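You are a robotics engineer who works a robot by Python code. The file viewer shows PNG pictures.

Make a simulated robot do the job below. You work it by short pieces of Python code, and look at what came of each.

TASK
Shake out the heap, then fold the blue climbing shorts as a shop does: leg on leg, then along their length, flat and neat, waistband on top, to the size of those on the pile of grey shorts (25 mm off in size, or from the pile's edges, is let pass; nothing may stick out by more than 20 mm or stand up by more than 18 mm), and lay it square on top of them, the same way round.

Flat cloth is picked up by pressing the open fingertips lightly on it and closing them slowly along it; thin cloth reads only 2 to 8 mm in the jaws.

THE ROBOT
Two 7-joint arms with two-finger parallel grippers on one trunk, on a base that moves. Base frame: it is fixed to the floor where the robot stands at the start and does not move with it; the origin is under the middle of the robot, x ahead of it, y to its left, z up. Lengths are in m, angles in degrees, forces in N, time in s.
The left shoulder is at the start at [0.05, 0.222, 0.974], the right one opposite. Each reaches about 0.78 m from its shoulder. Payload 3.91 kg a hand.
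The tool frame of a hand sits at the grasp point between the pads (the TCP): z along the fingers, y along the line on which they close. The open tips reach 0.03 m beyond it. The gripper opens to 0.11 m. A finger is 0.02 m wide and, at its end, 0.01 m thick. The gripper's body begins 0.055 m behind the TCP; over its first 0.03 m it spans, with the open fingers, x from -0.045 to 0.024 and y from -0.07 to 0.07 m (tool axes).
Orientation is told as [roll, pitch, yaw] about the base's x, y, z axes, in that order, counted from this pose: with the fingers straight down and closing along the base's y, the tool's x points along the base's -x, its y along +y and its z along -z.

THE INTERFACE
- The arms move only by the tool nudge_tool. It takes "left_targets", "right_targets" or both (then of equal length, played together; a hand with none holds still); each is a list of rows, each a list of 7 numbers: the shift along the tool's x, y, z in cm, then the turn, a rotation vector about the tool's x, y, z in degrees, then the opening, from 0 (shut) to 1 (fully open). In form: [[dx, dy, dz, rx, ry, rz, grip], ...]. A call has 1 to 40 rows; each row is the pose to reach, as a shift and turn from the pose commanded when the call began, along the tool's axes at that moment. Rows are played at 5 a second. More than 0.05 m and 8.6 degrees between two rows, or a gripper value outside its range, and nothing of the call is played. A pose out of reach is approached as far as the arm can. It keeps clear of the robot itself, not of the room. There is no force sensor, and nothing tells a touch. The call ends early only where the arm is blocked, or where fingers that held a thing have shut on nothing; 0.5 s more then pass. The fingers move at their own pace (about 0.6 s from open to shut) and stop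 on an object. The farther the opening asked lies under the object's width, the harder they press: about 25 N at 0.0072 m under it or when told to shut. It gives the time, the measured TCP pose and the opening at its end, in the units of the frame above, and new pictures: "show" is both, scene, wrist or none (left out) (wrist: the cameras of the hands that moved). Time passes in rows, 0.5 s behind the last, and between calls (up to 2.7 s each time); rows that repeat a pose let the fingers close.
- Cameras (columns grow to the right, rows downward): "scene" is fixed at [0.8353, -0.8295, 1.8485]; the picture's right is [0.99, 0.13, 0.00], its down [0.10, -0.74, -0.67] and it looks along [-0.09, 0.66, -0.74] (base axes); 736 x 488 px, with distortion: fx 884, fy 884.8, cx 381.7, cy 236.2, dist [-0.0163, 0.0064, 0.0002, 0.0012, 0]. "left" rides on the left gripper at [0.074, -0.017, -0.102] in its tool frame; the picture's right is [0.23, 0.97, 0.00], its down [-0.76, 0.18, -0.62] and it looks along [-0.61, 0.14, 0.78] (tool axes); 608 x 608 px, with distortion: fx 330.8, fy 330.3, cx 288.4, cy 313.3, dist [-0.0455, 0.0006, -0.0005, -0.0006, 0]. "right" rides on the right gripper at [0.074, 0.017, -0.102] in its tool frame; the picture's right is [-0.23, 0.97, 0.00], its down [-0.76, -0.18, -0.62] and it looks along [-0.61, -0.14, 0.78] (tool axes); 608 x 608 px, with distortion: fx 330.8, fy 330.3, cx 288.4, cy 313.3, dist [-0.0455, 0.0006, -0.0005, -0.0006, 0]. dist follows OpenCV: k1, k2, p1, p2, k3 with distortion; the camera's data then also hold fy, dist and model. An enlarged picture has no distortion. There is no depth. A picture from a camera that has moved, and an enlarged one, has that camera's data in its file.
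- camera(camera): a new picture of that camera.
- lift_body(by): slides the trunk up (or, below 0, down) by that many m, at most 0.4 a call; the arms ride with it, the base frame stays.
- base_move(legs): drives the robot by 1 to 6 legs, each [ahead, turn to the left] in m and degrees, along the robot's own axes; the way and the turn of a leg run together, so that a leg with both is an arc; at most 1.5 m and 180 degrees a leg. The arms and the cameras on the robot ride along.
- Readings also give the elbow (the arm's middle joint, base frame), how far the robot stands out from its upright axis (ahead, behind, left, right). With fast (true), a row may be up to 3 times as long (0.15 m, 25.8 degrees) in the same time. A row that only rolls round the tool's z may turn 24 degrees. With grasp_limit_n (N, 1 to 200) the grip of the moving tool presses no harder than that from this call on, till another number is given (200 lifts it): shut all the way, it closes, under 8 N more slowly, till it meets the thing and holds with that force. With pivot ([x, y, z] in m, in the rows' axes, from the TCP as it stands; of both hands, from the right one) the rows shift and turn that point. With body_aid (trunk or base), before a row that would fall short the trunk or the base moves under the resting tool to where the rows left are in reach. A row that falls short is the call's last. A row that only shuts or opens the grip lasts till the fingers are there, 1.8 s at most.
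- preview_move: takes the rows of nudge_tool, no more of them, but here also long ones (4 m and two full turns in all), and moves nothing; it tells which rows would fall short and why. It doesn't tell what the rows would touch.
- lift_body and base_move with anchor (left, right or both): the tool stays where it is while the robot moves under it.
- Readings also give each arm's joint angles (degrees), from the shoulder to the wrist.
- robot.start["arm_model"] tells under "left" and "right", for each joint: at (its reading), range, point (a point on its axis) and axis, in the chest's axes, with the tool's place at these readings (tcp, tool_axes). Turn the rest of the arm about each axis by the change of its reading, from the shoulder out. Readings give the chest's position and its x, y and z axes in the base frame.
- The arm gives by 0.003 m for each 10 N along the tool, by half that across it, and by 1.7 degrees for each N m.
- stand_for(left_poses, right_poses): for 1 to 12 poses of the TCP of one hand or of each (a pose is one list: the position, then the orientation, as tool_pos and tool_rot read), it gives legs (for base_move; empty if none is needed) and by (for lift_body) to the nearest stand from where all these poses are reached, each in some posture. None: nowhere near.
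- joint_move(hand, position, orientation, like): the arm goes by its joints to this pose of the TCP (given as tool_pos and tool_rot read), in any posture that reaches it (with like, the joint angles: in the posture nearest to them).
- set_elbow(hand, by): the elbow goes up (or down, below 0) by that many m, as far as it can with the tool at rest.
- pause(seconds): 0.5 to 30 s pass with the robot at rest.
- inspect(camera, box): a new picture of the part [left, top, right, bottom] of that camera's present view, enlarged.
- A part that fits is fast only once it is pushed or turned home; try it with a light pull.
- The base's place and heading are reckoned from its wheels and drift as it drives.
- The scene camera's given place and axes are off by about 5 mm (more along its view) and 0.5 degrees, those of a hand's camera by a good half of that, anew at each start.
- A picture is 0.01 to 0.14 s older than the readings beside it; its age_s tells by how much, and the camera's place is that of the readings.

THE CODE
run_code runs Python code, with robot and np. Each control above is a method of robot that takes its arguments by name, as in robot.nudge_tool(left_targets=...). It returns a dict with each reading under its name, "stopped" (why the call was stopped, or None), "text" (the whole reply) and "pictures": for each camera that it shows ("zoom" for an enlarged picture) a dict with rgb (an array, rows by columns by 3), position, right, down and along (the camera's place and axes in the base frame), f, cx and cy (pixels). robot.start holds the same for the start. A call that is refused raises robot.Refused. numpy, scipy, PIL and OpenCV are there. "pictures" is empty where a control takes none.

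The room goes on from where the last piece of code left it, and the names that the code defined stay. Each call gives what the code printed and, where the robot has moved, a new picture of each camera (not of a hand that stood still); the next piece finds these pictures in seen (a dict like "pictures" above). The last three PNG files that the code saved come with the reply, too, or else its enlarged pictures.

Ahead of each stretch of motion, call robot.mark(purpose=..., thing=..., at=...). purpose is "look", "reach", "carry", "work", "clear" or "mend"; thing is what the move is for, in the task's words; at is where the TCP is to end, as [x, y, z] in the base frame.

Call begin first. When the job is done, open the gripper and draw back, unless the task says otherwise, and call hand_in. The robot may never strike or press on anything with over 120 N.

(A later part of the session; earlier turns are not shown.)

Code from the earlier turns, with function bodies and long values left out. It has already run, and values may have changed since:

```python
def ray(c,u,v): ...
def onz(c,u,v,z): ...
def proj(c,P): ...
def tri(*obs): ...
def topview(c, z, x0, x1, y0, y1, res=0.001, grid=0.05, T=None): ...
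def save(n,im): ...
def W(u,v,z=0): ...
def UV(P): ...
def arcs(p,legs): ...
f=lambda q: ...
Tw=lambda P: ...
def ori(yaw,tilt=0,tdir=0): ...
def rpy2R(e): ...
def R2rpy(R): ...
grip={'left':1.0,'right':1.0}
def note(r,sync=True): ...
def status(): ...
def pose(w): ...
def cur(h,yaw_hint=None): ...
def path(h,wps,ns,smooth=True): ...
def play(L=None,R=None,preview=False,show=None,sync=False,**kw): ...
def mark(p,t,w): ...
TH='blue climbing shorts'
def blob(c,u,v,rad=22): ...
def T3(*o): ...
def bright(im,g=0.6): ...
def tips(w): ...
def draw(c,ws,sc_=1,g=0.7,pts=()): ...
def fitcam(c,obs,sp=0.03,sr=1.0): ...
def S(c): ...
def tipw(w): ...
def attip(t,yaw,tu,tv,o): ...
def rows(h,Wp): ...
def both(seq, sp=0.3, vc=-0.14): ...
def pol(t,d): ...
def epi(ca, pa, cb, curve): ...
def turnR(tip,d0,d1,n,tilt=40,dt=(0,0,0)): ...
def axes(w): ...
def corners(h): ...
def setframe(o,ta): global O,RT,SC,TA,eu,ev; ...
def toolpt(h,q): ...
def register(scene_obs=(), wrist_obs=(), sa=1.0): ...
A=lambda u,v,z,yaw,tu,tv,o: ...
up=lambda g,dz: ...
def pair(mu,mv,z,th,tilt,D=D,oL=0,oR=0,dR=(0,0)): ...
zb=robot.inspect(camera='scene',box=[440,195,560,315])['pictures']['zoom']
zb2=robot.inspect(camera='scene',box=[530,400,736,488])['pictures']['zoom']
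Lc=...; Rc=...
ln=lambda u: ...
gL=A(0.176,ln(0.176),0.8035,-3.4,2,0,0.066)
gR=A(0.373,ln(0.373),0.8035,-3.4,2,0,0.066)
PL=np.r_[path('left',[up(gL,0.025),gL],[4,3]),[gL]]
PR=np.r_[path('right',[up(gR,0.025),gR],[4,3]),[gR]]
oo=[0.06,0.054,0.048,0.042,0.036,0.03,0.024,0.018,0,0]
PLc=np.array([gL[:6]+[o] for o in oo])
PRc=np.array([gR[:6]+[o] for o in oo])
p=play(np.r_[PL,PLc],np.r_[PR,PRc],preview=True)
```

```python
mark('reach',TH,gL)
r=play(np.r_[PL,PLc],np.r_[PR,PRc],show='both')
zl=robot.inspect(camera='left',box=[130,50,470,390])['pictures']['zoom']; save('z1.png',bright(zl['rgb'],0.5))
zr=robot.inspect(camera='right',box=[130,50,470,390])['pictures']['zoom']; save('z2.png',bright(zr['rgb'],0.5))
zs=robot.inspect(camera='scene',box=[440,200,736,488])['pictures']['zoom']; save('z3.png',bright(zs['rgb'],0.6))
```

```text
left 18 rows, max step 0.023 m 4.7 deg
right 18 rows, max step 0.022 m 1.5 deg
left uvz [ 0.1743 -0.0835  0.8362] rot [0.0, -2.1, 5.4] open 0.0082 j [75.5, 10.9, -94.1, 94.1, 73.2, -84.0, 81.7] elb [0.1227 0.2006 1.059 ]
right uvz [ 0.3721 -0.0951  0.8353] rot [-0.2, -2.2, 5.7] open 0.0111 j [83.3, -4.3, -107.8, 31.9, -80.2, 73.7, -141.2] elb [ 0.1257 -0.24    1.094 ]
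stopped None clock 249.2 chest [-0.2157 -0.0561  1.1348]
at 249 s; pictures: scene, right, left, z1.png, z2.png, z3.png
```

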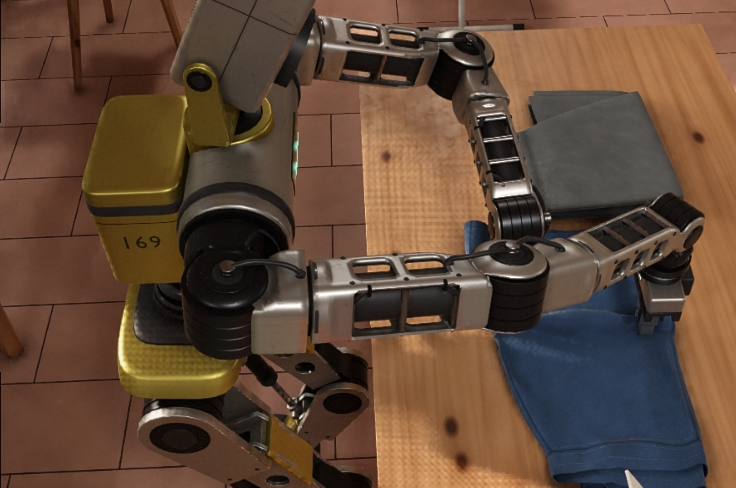

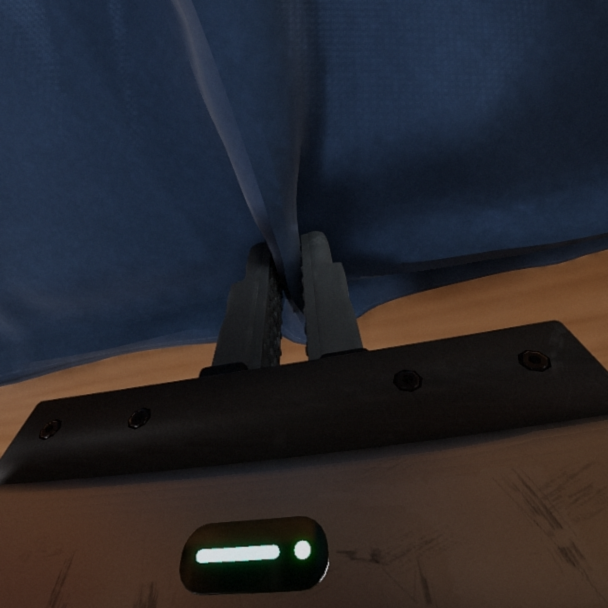

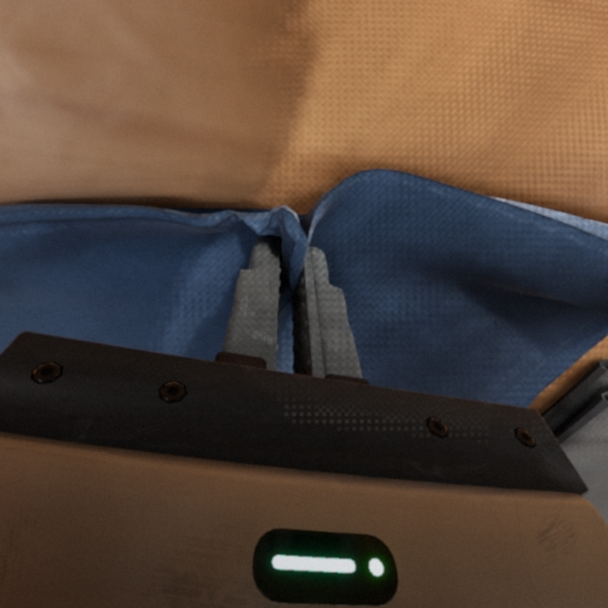

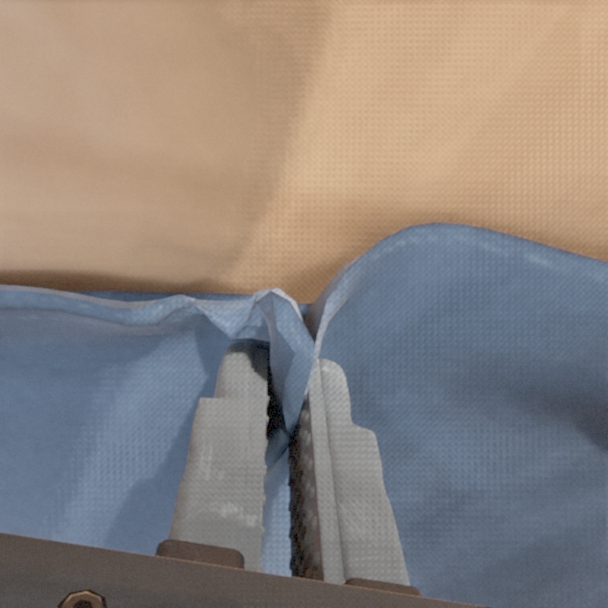

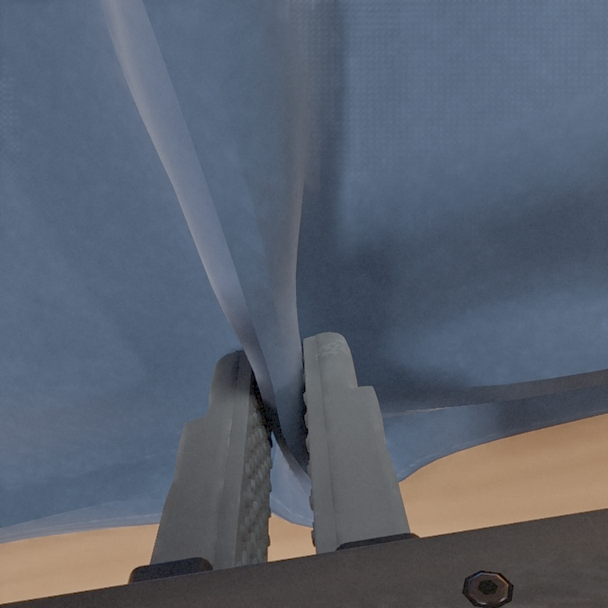

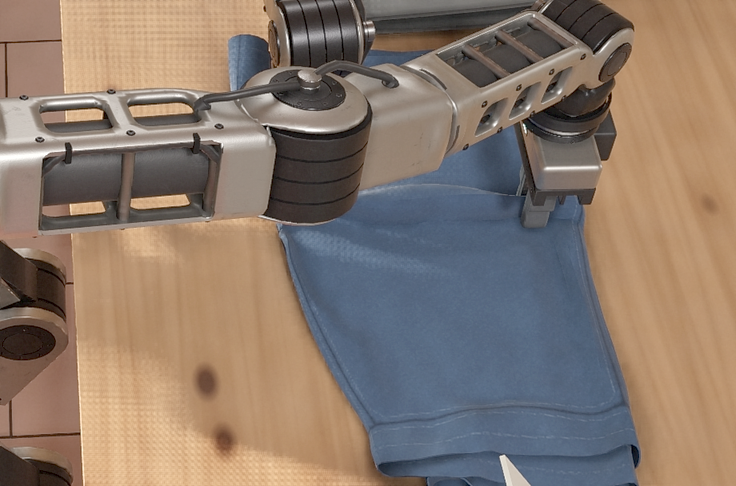

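```python
mark('mend',TH,gL)
oo=[0.018,0.026,0.034,0.042,0.05,0.058,0.066,0.066]
r=play(np.array([gL[:6]+[o] for o in oo]),np.array([gR[:6]+[o] for o in oo]),show='both')
zl=robot.inspect(camera='left',box=[100,50,480,390])['pictures']['zoom']; save('z1.png',bright(zl['rgb'],0.5))
zs=robot.inspect(camera='scene',box=[420,180,736,488])['pictures']['zoom']
save('top.png',bright(topview(S(zs),0.807,0.05,0.5,-0.42,0.2,0.0007,T=Tw)))
save('topR.png',bright(topview(r['pictures']['right'],0.807,0.25,0.50,-0.42,0.2,0.0007,T=Tw),0.6))
```

```text
left 8 rows, max step 0.000 m 0.0 deg
right 8 rows, max step 0.000 m 0.0 deg
left uvz [ 0.1743 -0.0834  0.8352] rot [-0.1, -2.3, 5.4] open 0.0651 j [76.1, 10.9, -95.2, 94.2, 73.5, -82.9, 82.0] elb [0.1237 0.2005 1.063 ]
right uvz [ 0.3724 -0.0955  0.8354] rot [-0.1, -2.2, 5.7] open 0.0655 j [83.2, -4.2, -107.8, 31.9, -80.3, 73.5, -141.2] elb [ 0.1257 -0.24    1.095 ]
stopped None clock 257.2 chest [-0.2157 -0.0562  1.1358]
at 257 s; pictures: scene, right, left, z1.png, top.png, topR.png
```

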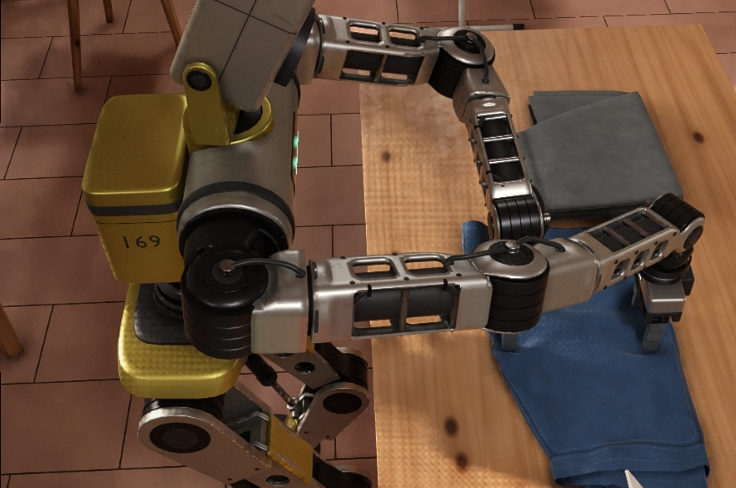

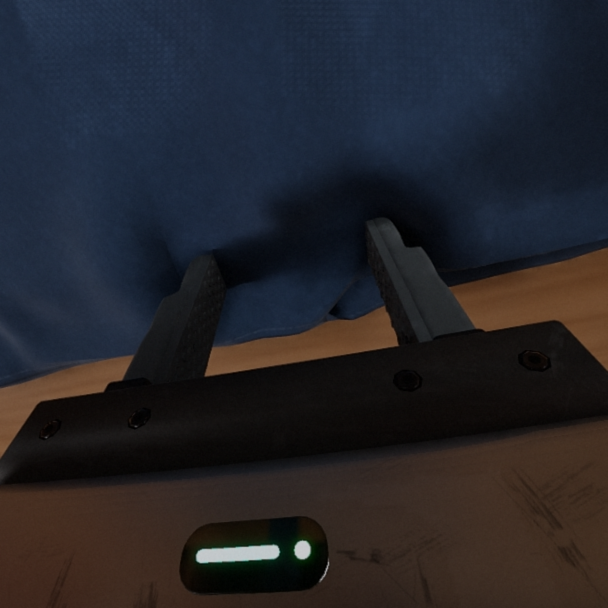

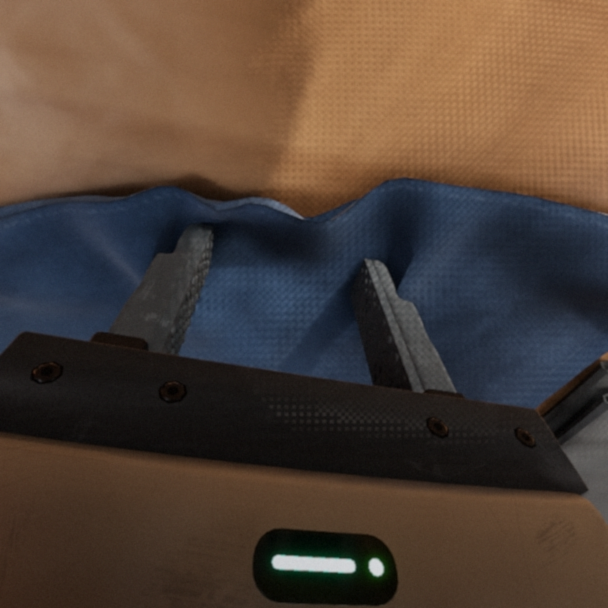

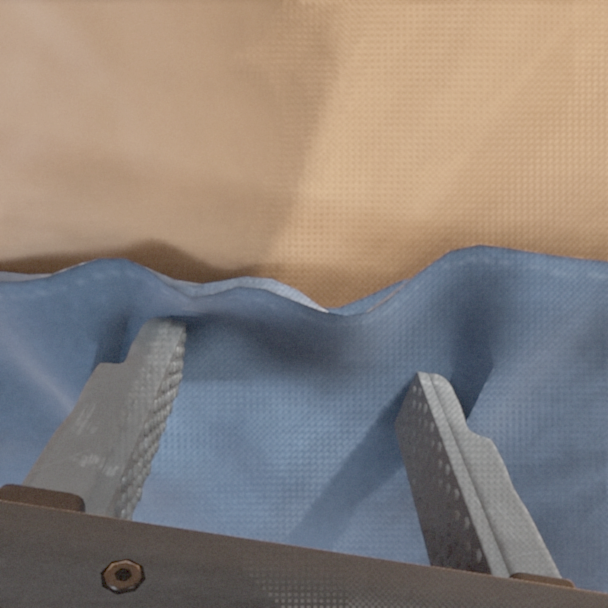

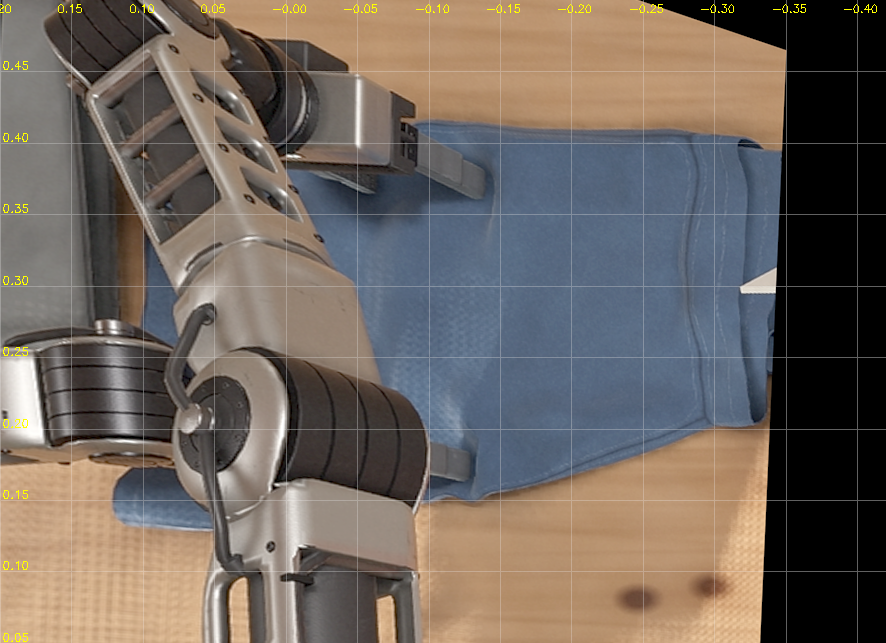

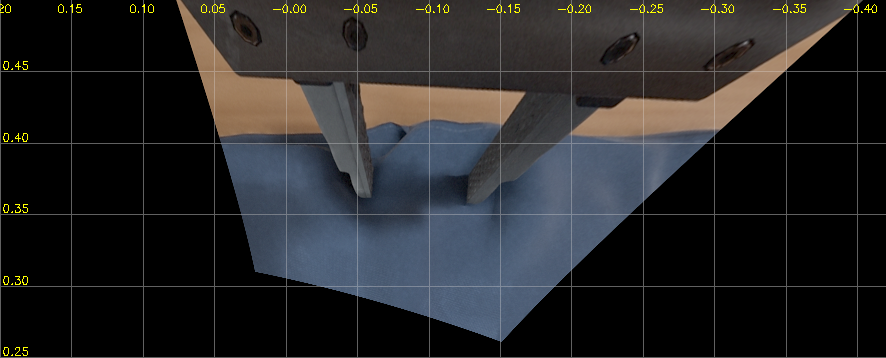

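```python
gL2=up(gL,-0.0058); gR2=up(gR,-0.005)
oo=[0.066,0.066,0.061,0.056,0.051,0.046,0.041,0.041]
r=play(np.array([gL2[:6]+[o] for o in oo]),np.array([gR2[:6]+[o] for o in oo]),show='wrist'); print(gL2[2],gR2[2])
zl=robot.inspect(camera='left',box=[150,130,430,390])['pictures']['zoom']; save('z1.png',bright(zl['rgb'],0.5))
zr=robot.inspect(camera='right',box=[150,130,450,400])['pictures']['zoom']; save('z2.png',bright(zr['rgb'],0.5))
zs=robot.inspect(camera='scene',box=[440,280,736,488])['pictures']['zoom']; save('z3.png',bright(zs['rgb'],0.6))
```

```text
left 8 rows, max step 0.006 m 0.0 deg
right 8 rows, max step 0.005 m 0.0 deg
left uvz [ 0.1746 -0.0836  0.8343] rot [-0.1, -2.1, 5.3] open 0.041 j [75.9, 10.8, -95.1, 93.6, 73.6, -82.9, 81.5] elb [0.1236 0.1995 1.062 ]
right uvz [ 0.3726 -0.0951  0.8345] rot [0.0, -2.4, 5.4] open 0.0402 j [82.9, -4.6, -107.7, 30.9, -80.3, 73.4, -141.5] elb [ 0.125  -0.2378  1.093 ]
stopped None clock 260.1 chest [-0.2168 -0.056   1.1358]
0.8276817248105728 0.8284817248105728
at 260 s; pictures: scene, right, left, z1.png, z2.png, z3.png
```

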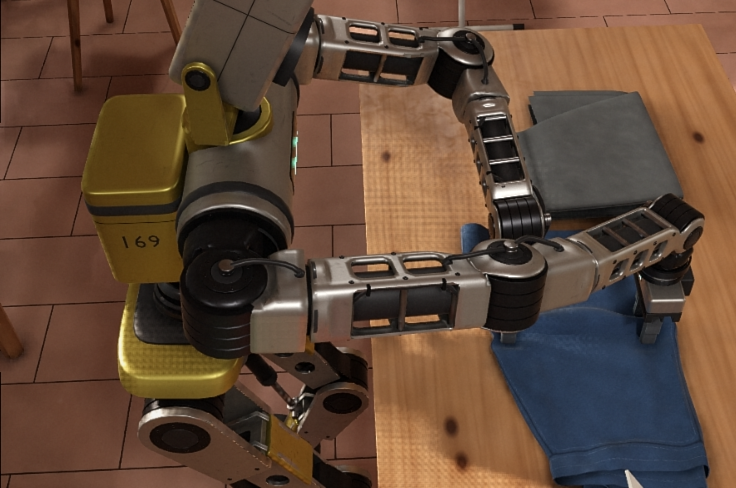

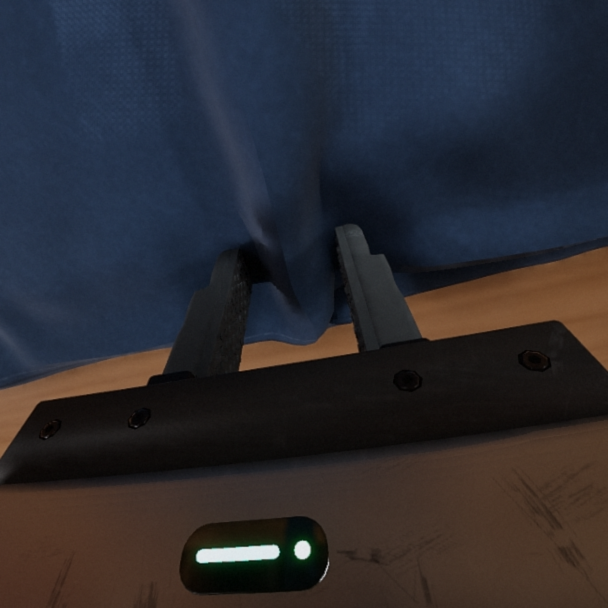

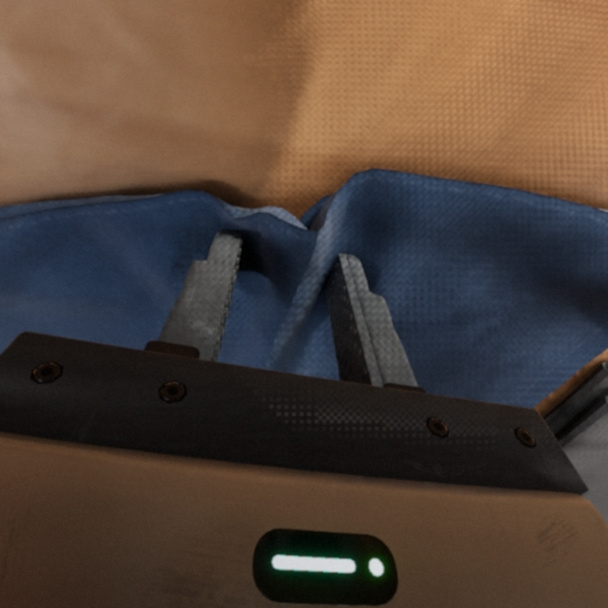

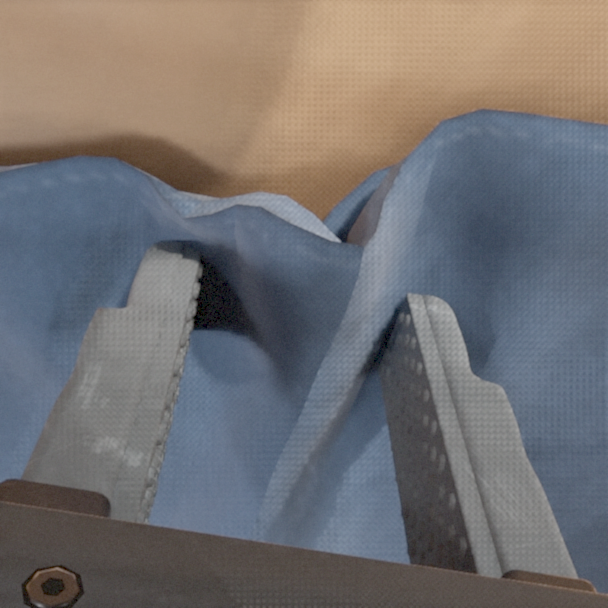

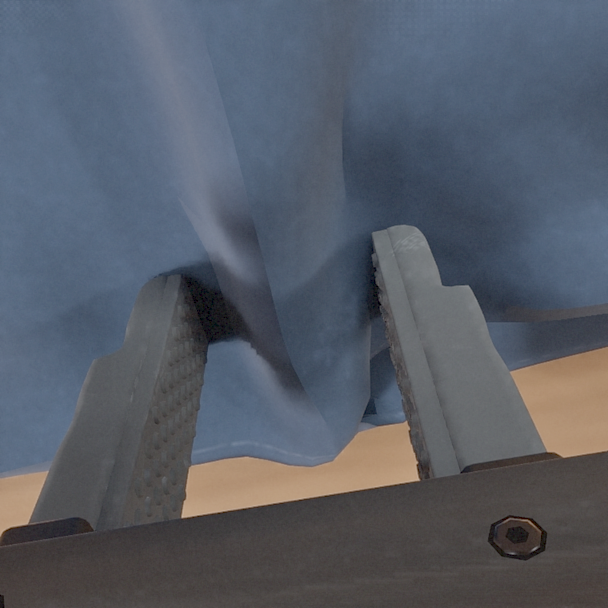

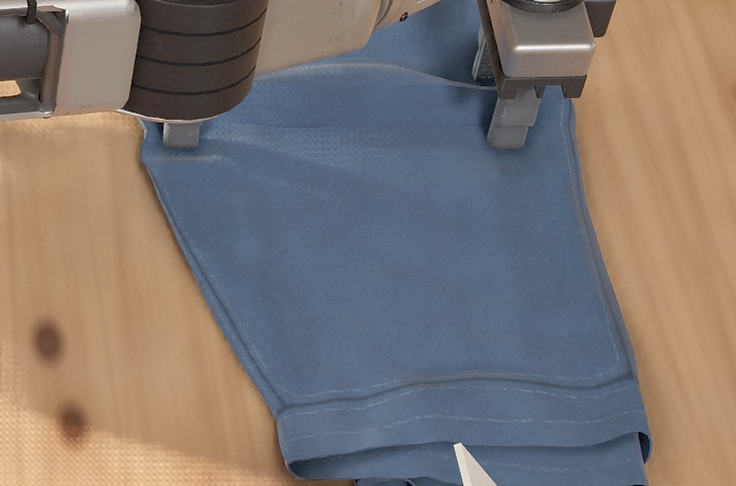

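```python
oo=[0.036,0.031,0.026,0.021,0.016,0,0,0]
r=play(np.array([gL2[:6]+[o] for o in oo]),np.array([gR2[:6]+[o] for o in oo]),show='wrist')
zl=robot.inspect(camera='left',box=[150,130,430,390])['pictures']['zoom']; save('z1.png',bright(zl['rgb'],0.5))
zr=robot.inspect(camera='right',box=[150,130,450,400])['pictures']['zoom']; save('z2.png',bright(zr['rgb'],0.5))
zs=robot.inspect(camera='scene',box=[440,280,736,488])['pictures']['zoom']; save('z3.png',bright(zs['rgb'],0.6))
```

```text
left 8 rows, max step 0.000 m 0.0 deg
right 8 rows, max step 0.000 m 0.0 deg
clock: 261.4
left_tool_pos: [0.8922, -0.0687, 0.8352]
left_tool_rot: [-0.1, -2.1, 5.3]
left_opening: 0.0352
left_joint angles: [76.0, 10.8, -95.0, 93.7, 73.7, -83.1, 81.5]
left_elbow: [0.798, 0.203, 1.062]
right_tool_pos: [1.0896, -0.0502, 0.8353]
right_tool_rot: [0.0, -2.3, 5.4]
right_opening: 0.0345
right_joint angles: [83.1, -4.5, -107.7, 31.2, -80.2, 73.5, -141.3]
right_elbow: [0.867, -0.229, 1.094]
left joints allow a turn about the tool's z of: [250.0, -110.0]
right joints allow a turn about the tool's z of: [310.0, -30.0]
trunk travel left (down, up): [-0.378, 0.105]
robot x, y, heading: [0.5042, -0.0981, 8.5]
stands out: [0.63, 0.29, 0.31, 0.29]
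chest position: [0.5013, -0.1012, 1.1355]
chest axes: [[0.9895, 0.1445, 0.0007], [-0.1445, 0.9895, -0.0001], [-0.0007, 0.0, 1.0]]
stopped in row 1 (left hand): the held thing left the tool; the commanded pose is now the measured one
left uvz [ 0.1753 -0.0834  0.8352] rot [-0.1, -2.1, 5.3] open 0.0352 j [76.0, 10.8, -95.0, 93.7, 73.7, -83.1, 81.5] elb [0.1236 0.1995 1.062 ]
right uvz [ 0.3732 -0.0951  0.8353] rot [0.0, -2.3, 5.4] open 0.0345 j [83.1, -4.5, -107.7, 31.2, -80.2, 73.5, -141.3] elb [ 0.126 -0.238  1.094]
stopped stopped in row 1 (left hand): the held thing left the tool; the commanded pose is now the measured one clock 261.4 chest [-0.216  -0.056   1.1355]
at 261 s; pictures: scene, right, left, z1.png, z2.png, z3.png
```

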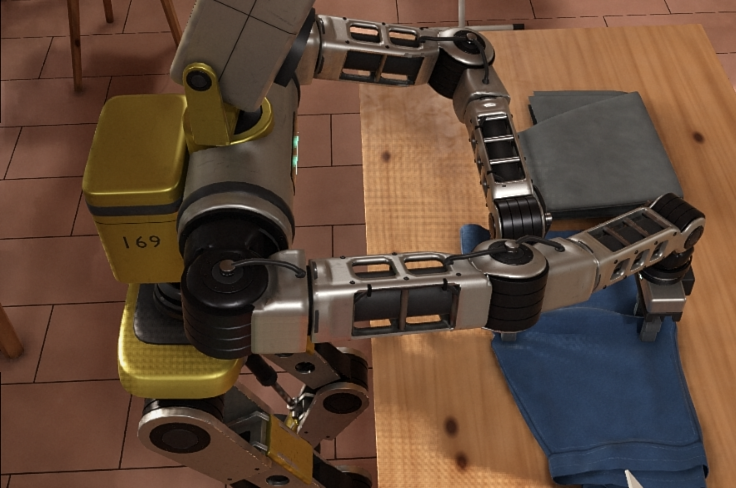

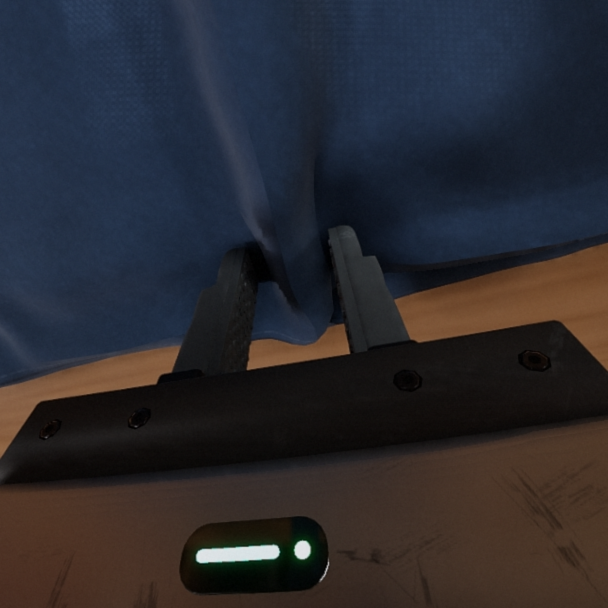

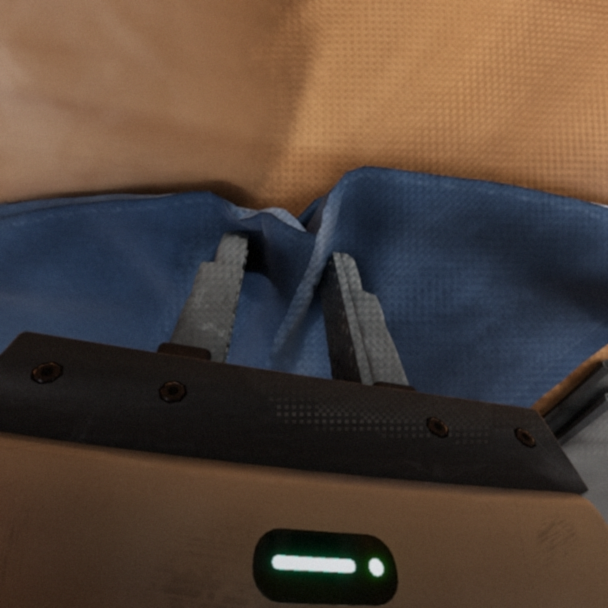

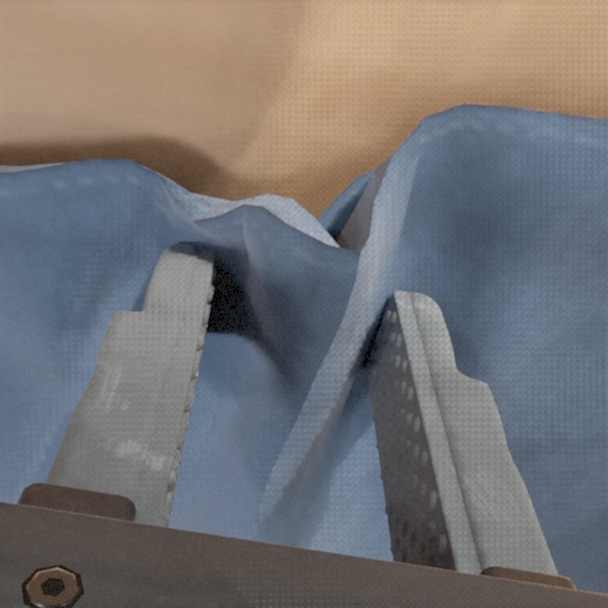

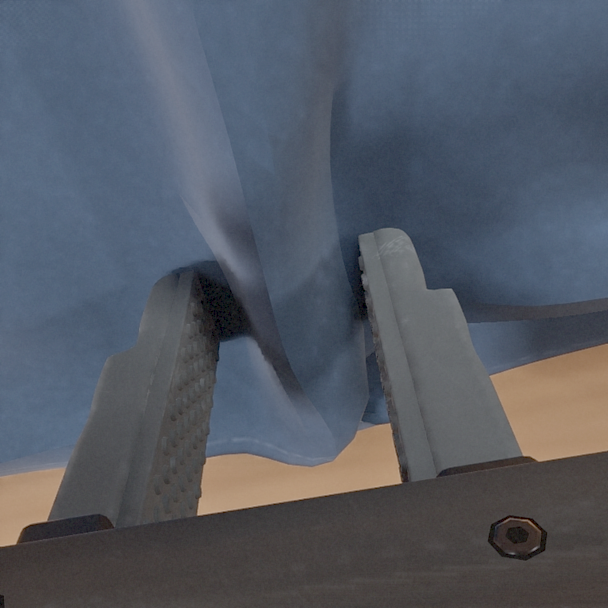

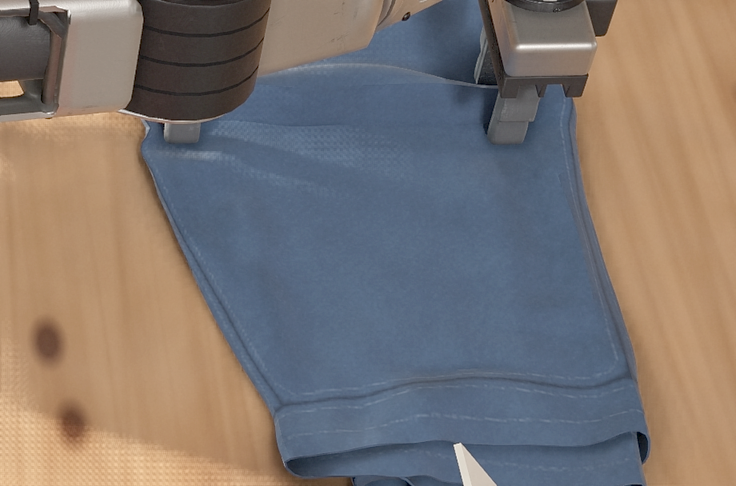

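```python
print(status())
print(gL2,gR2)
a=robot.camera(camera='left')['pictures']['left']; b=robot.camera(camera='right')['pictures']['right']; s=robot.camera(camera='scene')['pictures']['scene']
from PIL import Image
Image.fromarray(np.hstack([a['rgb'],b['rgb']])).save('/tmp/w.png')
Image.fromarray(s['rgb']).resize((1472,976)).save('/tmp/s.png')
```

```text
left uvz [ 0.1753 -0.0834  0.8352] rot [-0.1, -2.1, 5.3] open 0.0352 j [76.0, 10.8, -95.0, 93.7, 73.7, -83.1, 81.5] elb [0.1236 0.1995 1.062 ]
right uvz [ 0.3732 -0.0951  0.8353] rot [0.0, -2.3, 5.4] open 0.0345 j [83.1, -4.5, -107.7, 31.2, -80.2, 73.5, -141.3] elb [ 0.126 -0.238  1.094]
stopped stopped in row 1 (left hand): the held thing left the tool; the commanded pose is now the measured one clock 261.4 chest [-0.216  -0.056   1.1355]
None
[np.float64(0.1749530150989249), np.float64(-0.08277999999999999), np.float64(0.8276817248105728), -3.4, 2, 0, 0.066] [np.float64(0.3719530150989251), np.float64(-0.0946), np.float64(0.8284817248105728), -3.4, 2, 0, 0.066]
at 261 s; pictures: w.png, s.png
```

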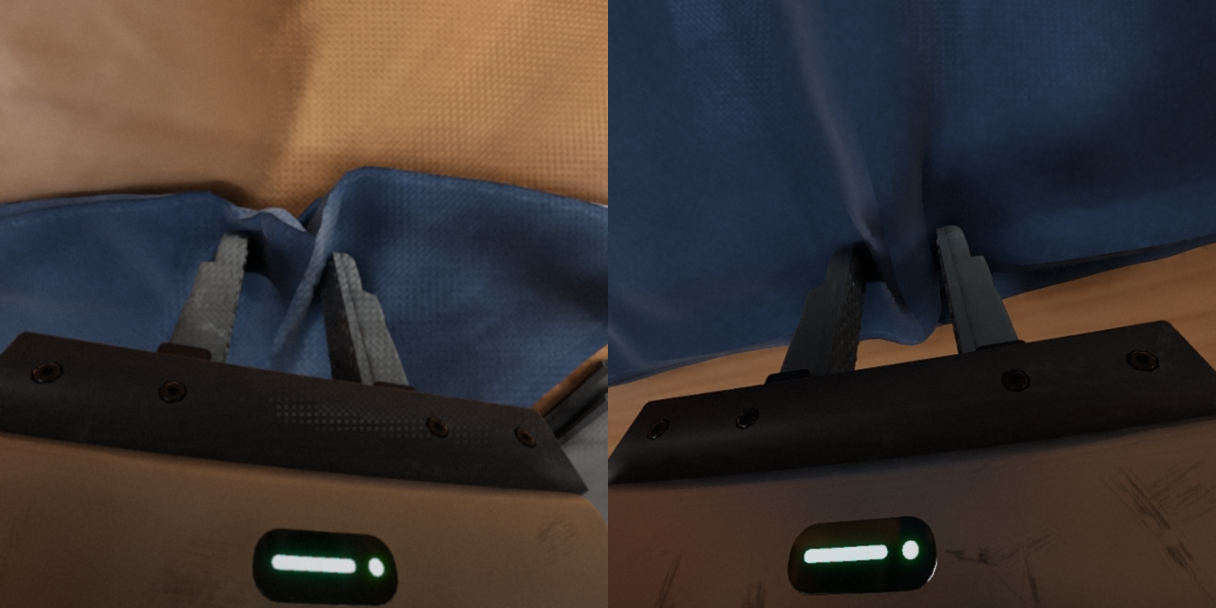

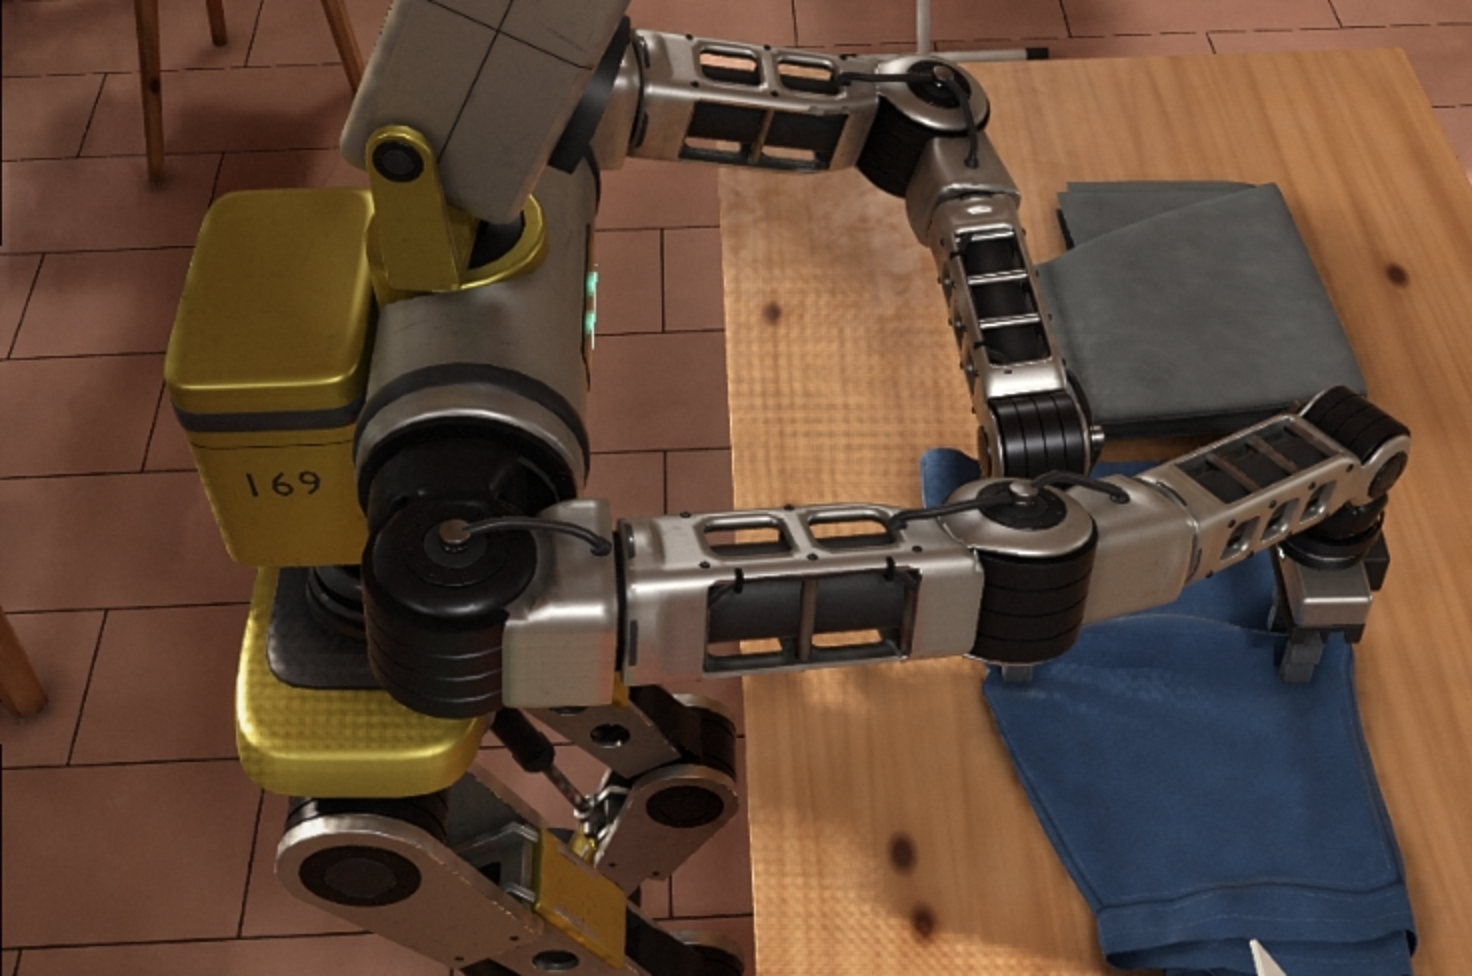

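```python
za=robot.inspect(camera='left',box=[180,140,400,360])['pictures']['zoom']
zb=robot.inspect(camera='right',box=[190,170,410,390])['pictures']['zoom']
def g(x,ga=0.55): return (255*(x/255.)**ga).astype(np.uint8)
Image.fromarray(g(za['rgb'])).save('/tmp/a.png'); Image.fromarray(g(zb['rgb'])).save('/tmp/b.png')
```

```text
at 261 s; pictures: a.png, b.png
```

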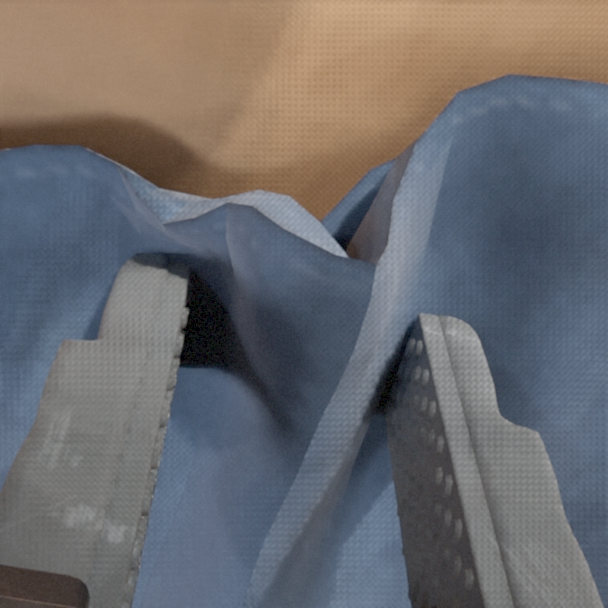

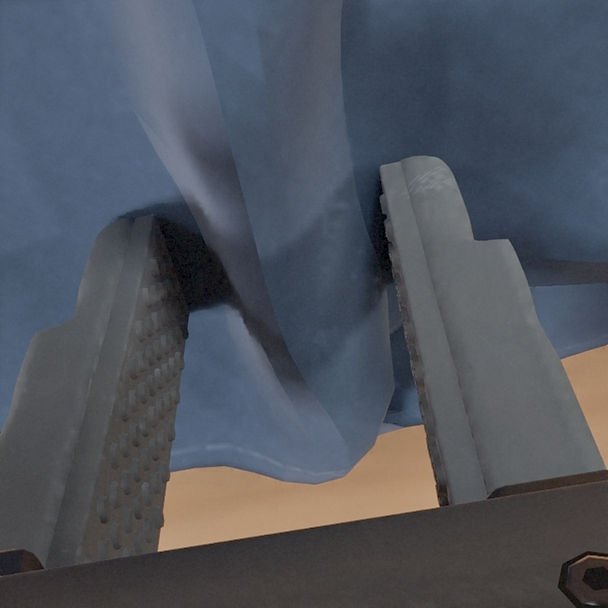

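```python
grip['left']=0.035/0.11; grip['right']=0.035/0.11
mark('reach','blue climbing shorts',gL2)
os_=[0.035,0.035,0.035,0.029,0.023,0.017,0.011,0.005,0,0,0]
L=np.array([[*gL2[:6],o] for o in os_]); R=np.array([[*gR2[:6],o] for o in os_])
r=play(L,R)
za=robot.inspect(camera='left',box=[180,140,400,360])['pictures']['zoom']
zb=robot.inspect(camera='right',box=[190,170,410,390])['pictures']['zoom']
save('/tmp/a.png',np.hstack([g(za['rgb']),g(zb['rgb'])]))
```

```text
left 11 rows, max step 0.008 m 0.2 deg
right 11 rows, max step 0.007 m 0.3 deg
clock: 264.6
left_tool_pos: [0.8928, -0.069, 0.8353]
left_tool_rot: [-0.2, -2.4, 5.2]
left_opening: 0.0172
left_joint angles: [75.9, 10.8, -94.8, 93.8, 73.3, -83.2, 81.4]
left_elbow: [0.798, 0.203, 1.061]
right_tool_pos: [1.0895, -0.0493, 0.8353]
right_tool_rot: [0.1, -2.2, 5.2]
right_opening: 0.0179
right_joint angles: [83.0, -4.8, -107.5, 30.6, -80.2, 73.7, -141.4]
right_elbow: [0.866, -0.228, 1.093]
left joints allow a turn about the tool's z of: [250.0, -110.0]
right joints allow a turn about the tool's z of: [310.0, -30.0]
trunk travel left (down, up): [-0.378, 0.105]
robot x, y, heading: [0.5042, -0.098, 8.5]
stands out: [0.63, 0.29, 0.31, 0.29]
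chest position: [0.5011, -0.1011, 1.1353]
chest axes: [[0.9895, 0.1445, 0.0009], [-0.1445, 0.9895, -0.0001], [-0.0009, 0.0, 1.0]]
stopped in row 6 (left hand): the held thing left the tool; the commanded pose is now the measured one
left uvz [ 0.1759 -0.0838  0.8353] rot [-0.2, -2.4, 5.2] open 0.0172 j [75.9, 10.8, -94.8, 93.8, 73.3, -83.2, 81.4] elb [0.1236 0.1995 1.061 ]
right uvz [ 0.3733 -0.0942  0.8353] rot [0.1, -2.2, 5.2] open 0.0179 j [83.0, -4.8, -107.5, 30.6, -80.2, 73.7, -141.4] elb [ 0.1252 -0.2368  1.093 ]
stopped stopped in row 6 (left hand): the held thing left the tool; the commanded pose is now the measured one clock 264.6 chest [-0.2162 -0.0559  1.1353]
at 265 s; pictures: scene, right, left, a.png
```

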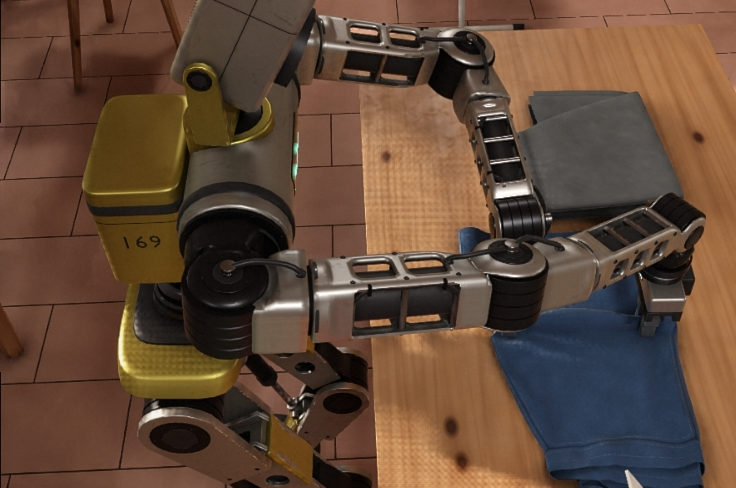

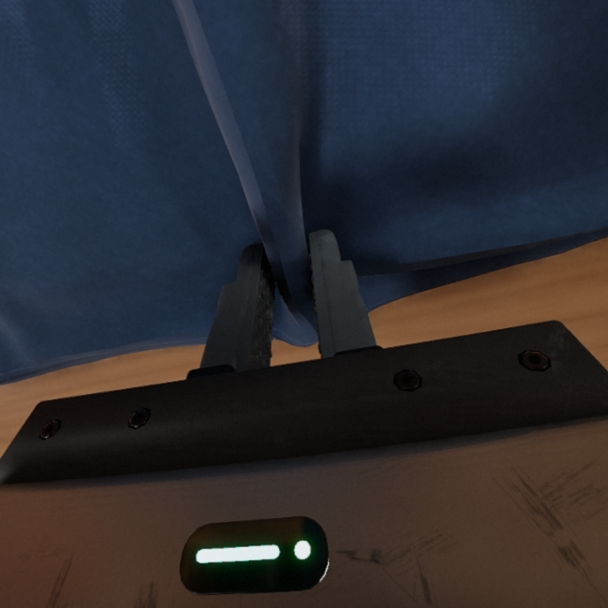

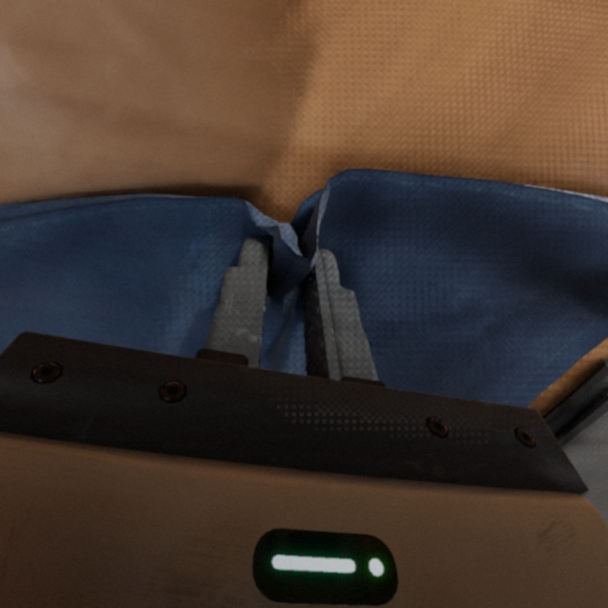

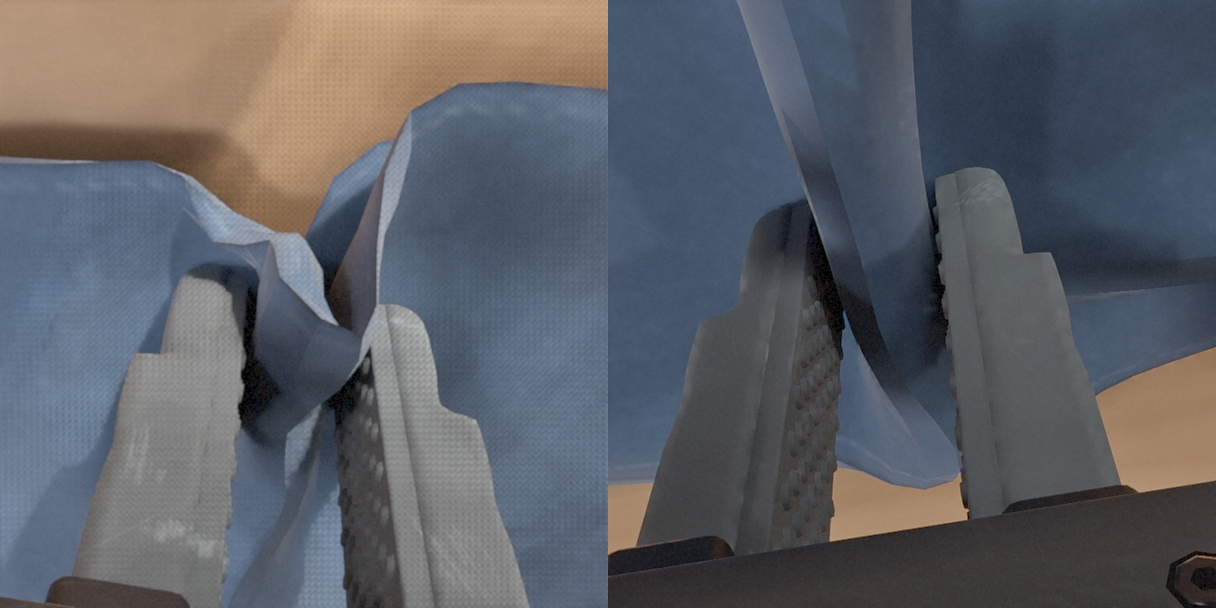

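```python
grip['left']=0.017/0.11; grip['right']=0.017/0.11
os_=[0.017,0.017,0.0,0,0,0]
L=np.array([[*up(gL2,0.002)[:6],o] for o in os_]); R=np.array([[*up(gR2,0.002)[:6],o] for o in os_])
r=play(L,R)
za=robot.inspect(camera='left',box=[180,140,400,360])['pictures']['zoom']
zb=robot.inspect(camera='right',box=[190,170,410,390])['pictures']['zoom']
save('/tmp/a.png',np.hstack([g(za['rgb']),g(zb['rgb'])]))
```

```text
left 6 rows, max step 0.006 m 0.5 deg
right 6 rows, max step 0.005 m 0.3 deg
left uvz [ 0.1758 -0.0838  0.8344] rot [0.2, -2.2, 5.2] open 0.0085 j [75.7, 10.6, -94.8, 93.2, 73.3, -83.4, 81.2] elb [0.1234 0.1985 1.061 ]
right uvz [ 0.3728 -0.0943  0.8343] rot [0.2, -2.6, 5.2] open 0.0049 j [82.9, -4.4, -107.6, 31.5, -80.6, 73.0, -140.9] elb [ 0.1259 -0.239   1.093 ]
stopped None clock 266.3 chest [-0.2168 -0.056   1.1358]
at 266 s; pictures: scene, right, left, a.png
```

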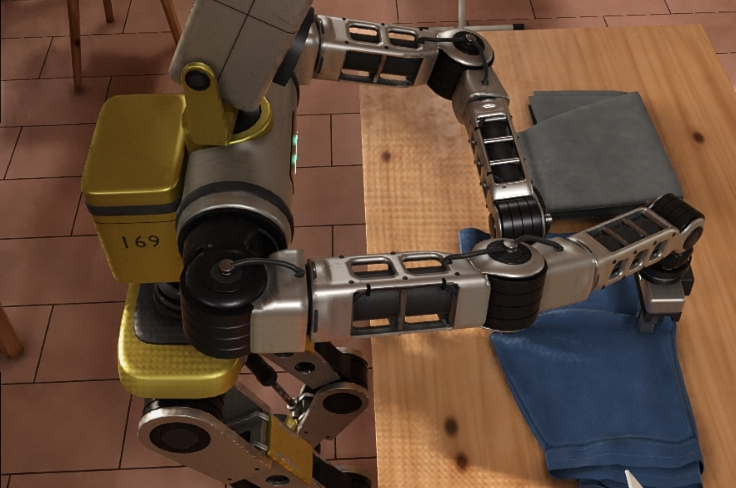

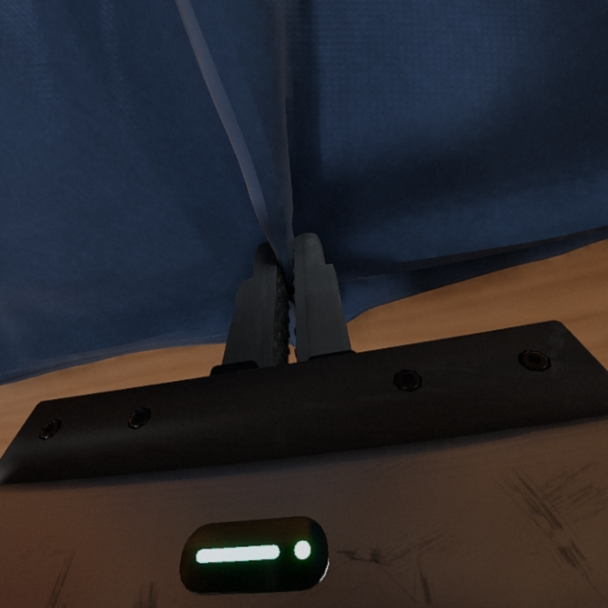

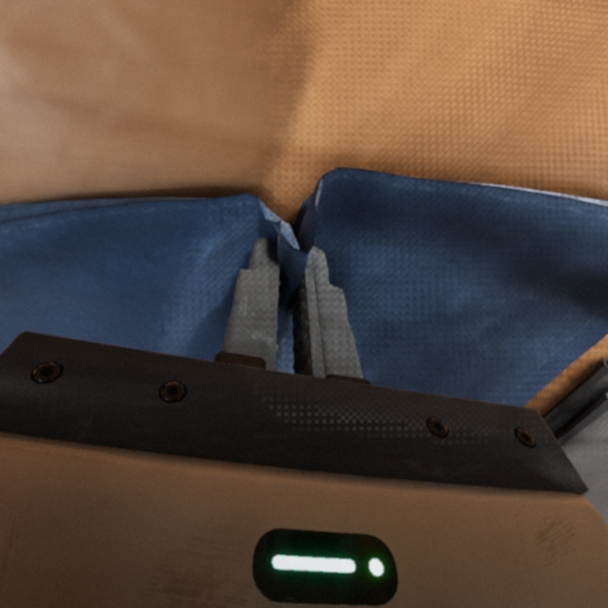

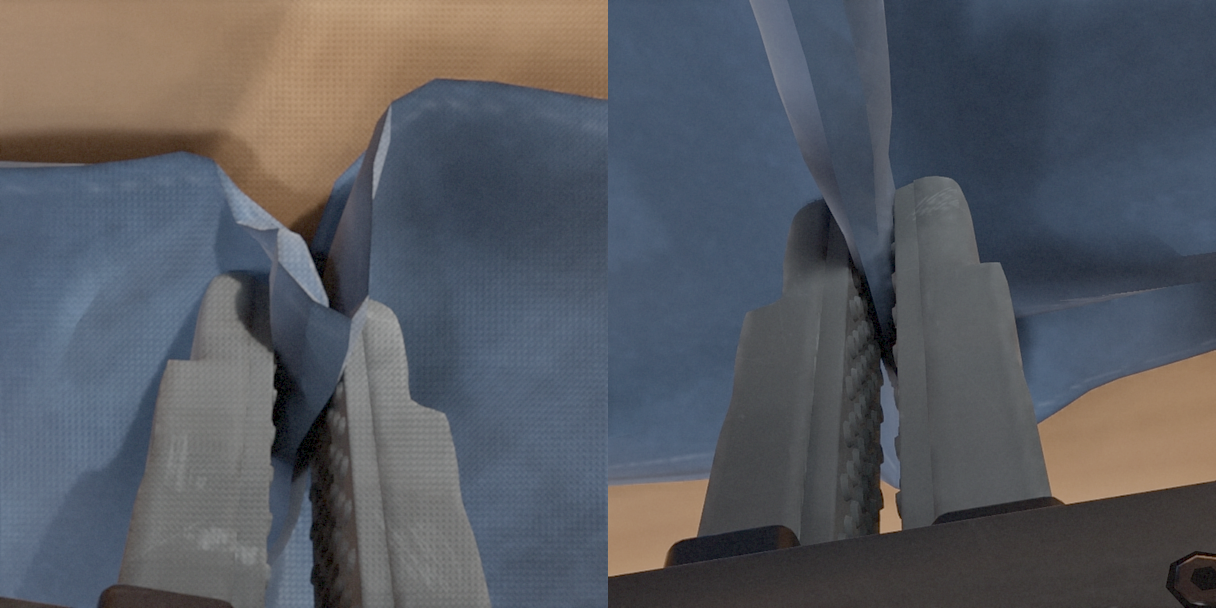

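```python
gl=[*gL2[:6],0]; gr=[*gR2[:6],0]
w1L=up(gl,0.055); w1R=up(gr,0.055)
mark('work','blue climbing shorts',w1L)
r=play(path('left',[w1L],[6]),path('right',[w1R],[6]))
za=robot.inspect(camera='left',box=[130,90,450,410])['pictures']['zoom']
zb=robot.inspect(camera='right',box=[140,120,460,440])['pictures']['zoom']
zs=robot.inspect(camera='scene',box=[440,200,736,488])['pictures']['zoom']
save('/tmp/a.png',np.hstack([g(za['rgb']),g(zb['rgb'])])); save('/tmp/s.png',g(zs['rgb'],0.7))
```

```text
left 6 rows, max step 0.009 m 0.0 deg
right 6 rows, max step 0.009 m 0.0 deg
left uvz [ 0.1767 -0.0832  0.8798] rot [0.3, -1.7, 5.2] open 0.0081 j [79.5, 11.1, -90.7, 95.7, 77.7, -88.5, 81.7] elb [0.1278 0.2008 1.082 ]
right uvz [ 0.372  -0.0948  0.8811] rot [0.2, -2.1, 5.2] open 0.0049 j [88.5, -1.4, -106.1, 38.2, -79.5, 77.2, -138.0] elb [ 0.1295 -0.2547  1.122 ]
stopped None clock 268.6 chest [-0.2153 -0.056   1.1358]
at 269 s; pictures: scene, right, left, a.png, s.png
```

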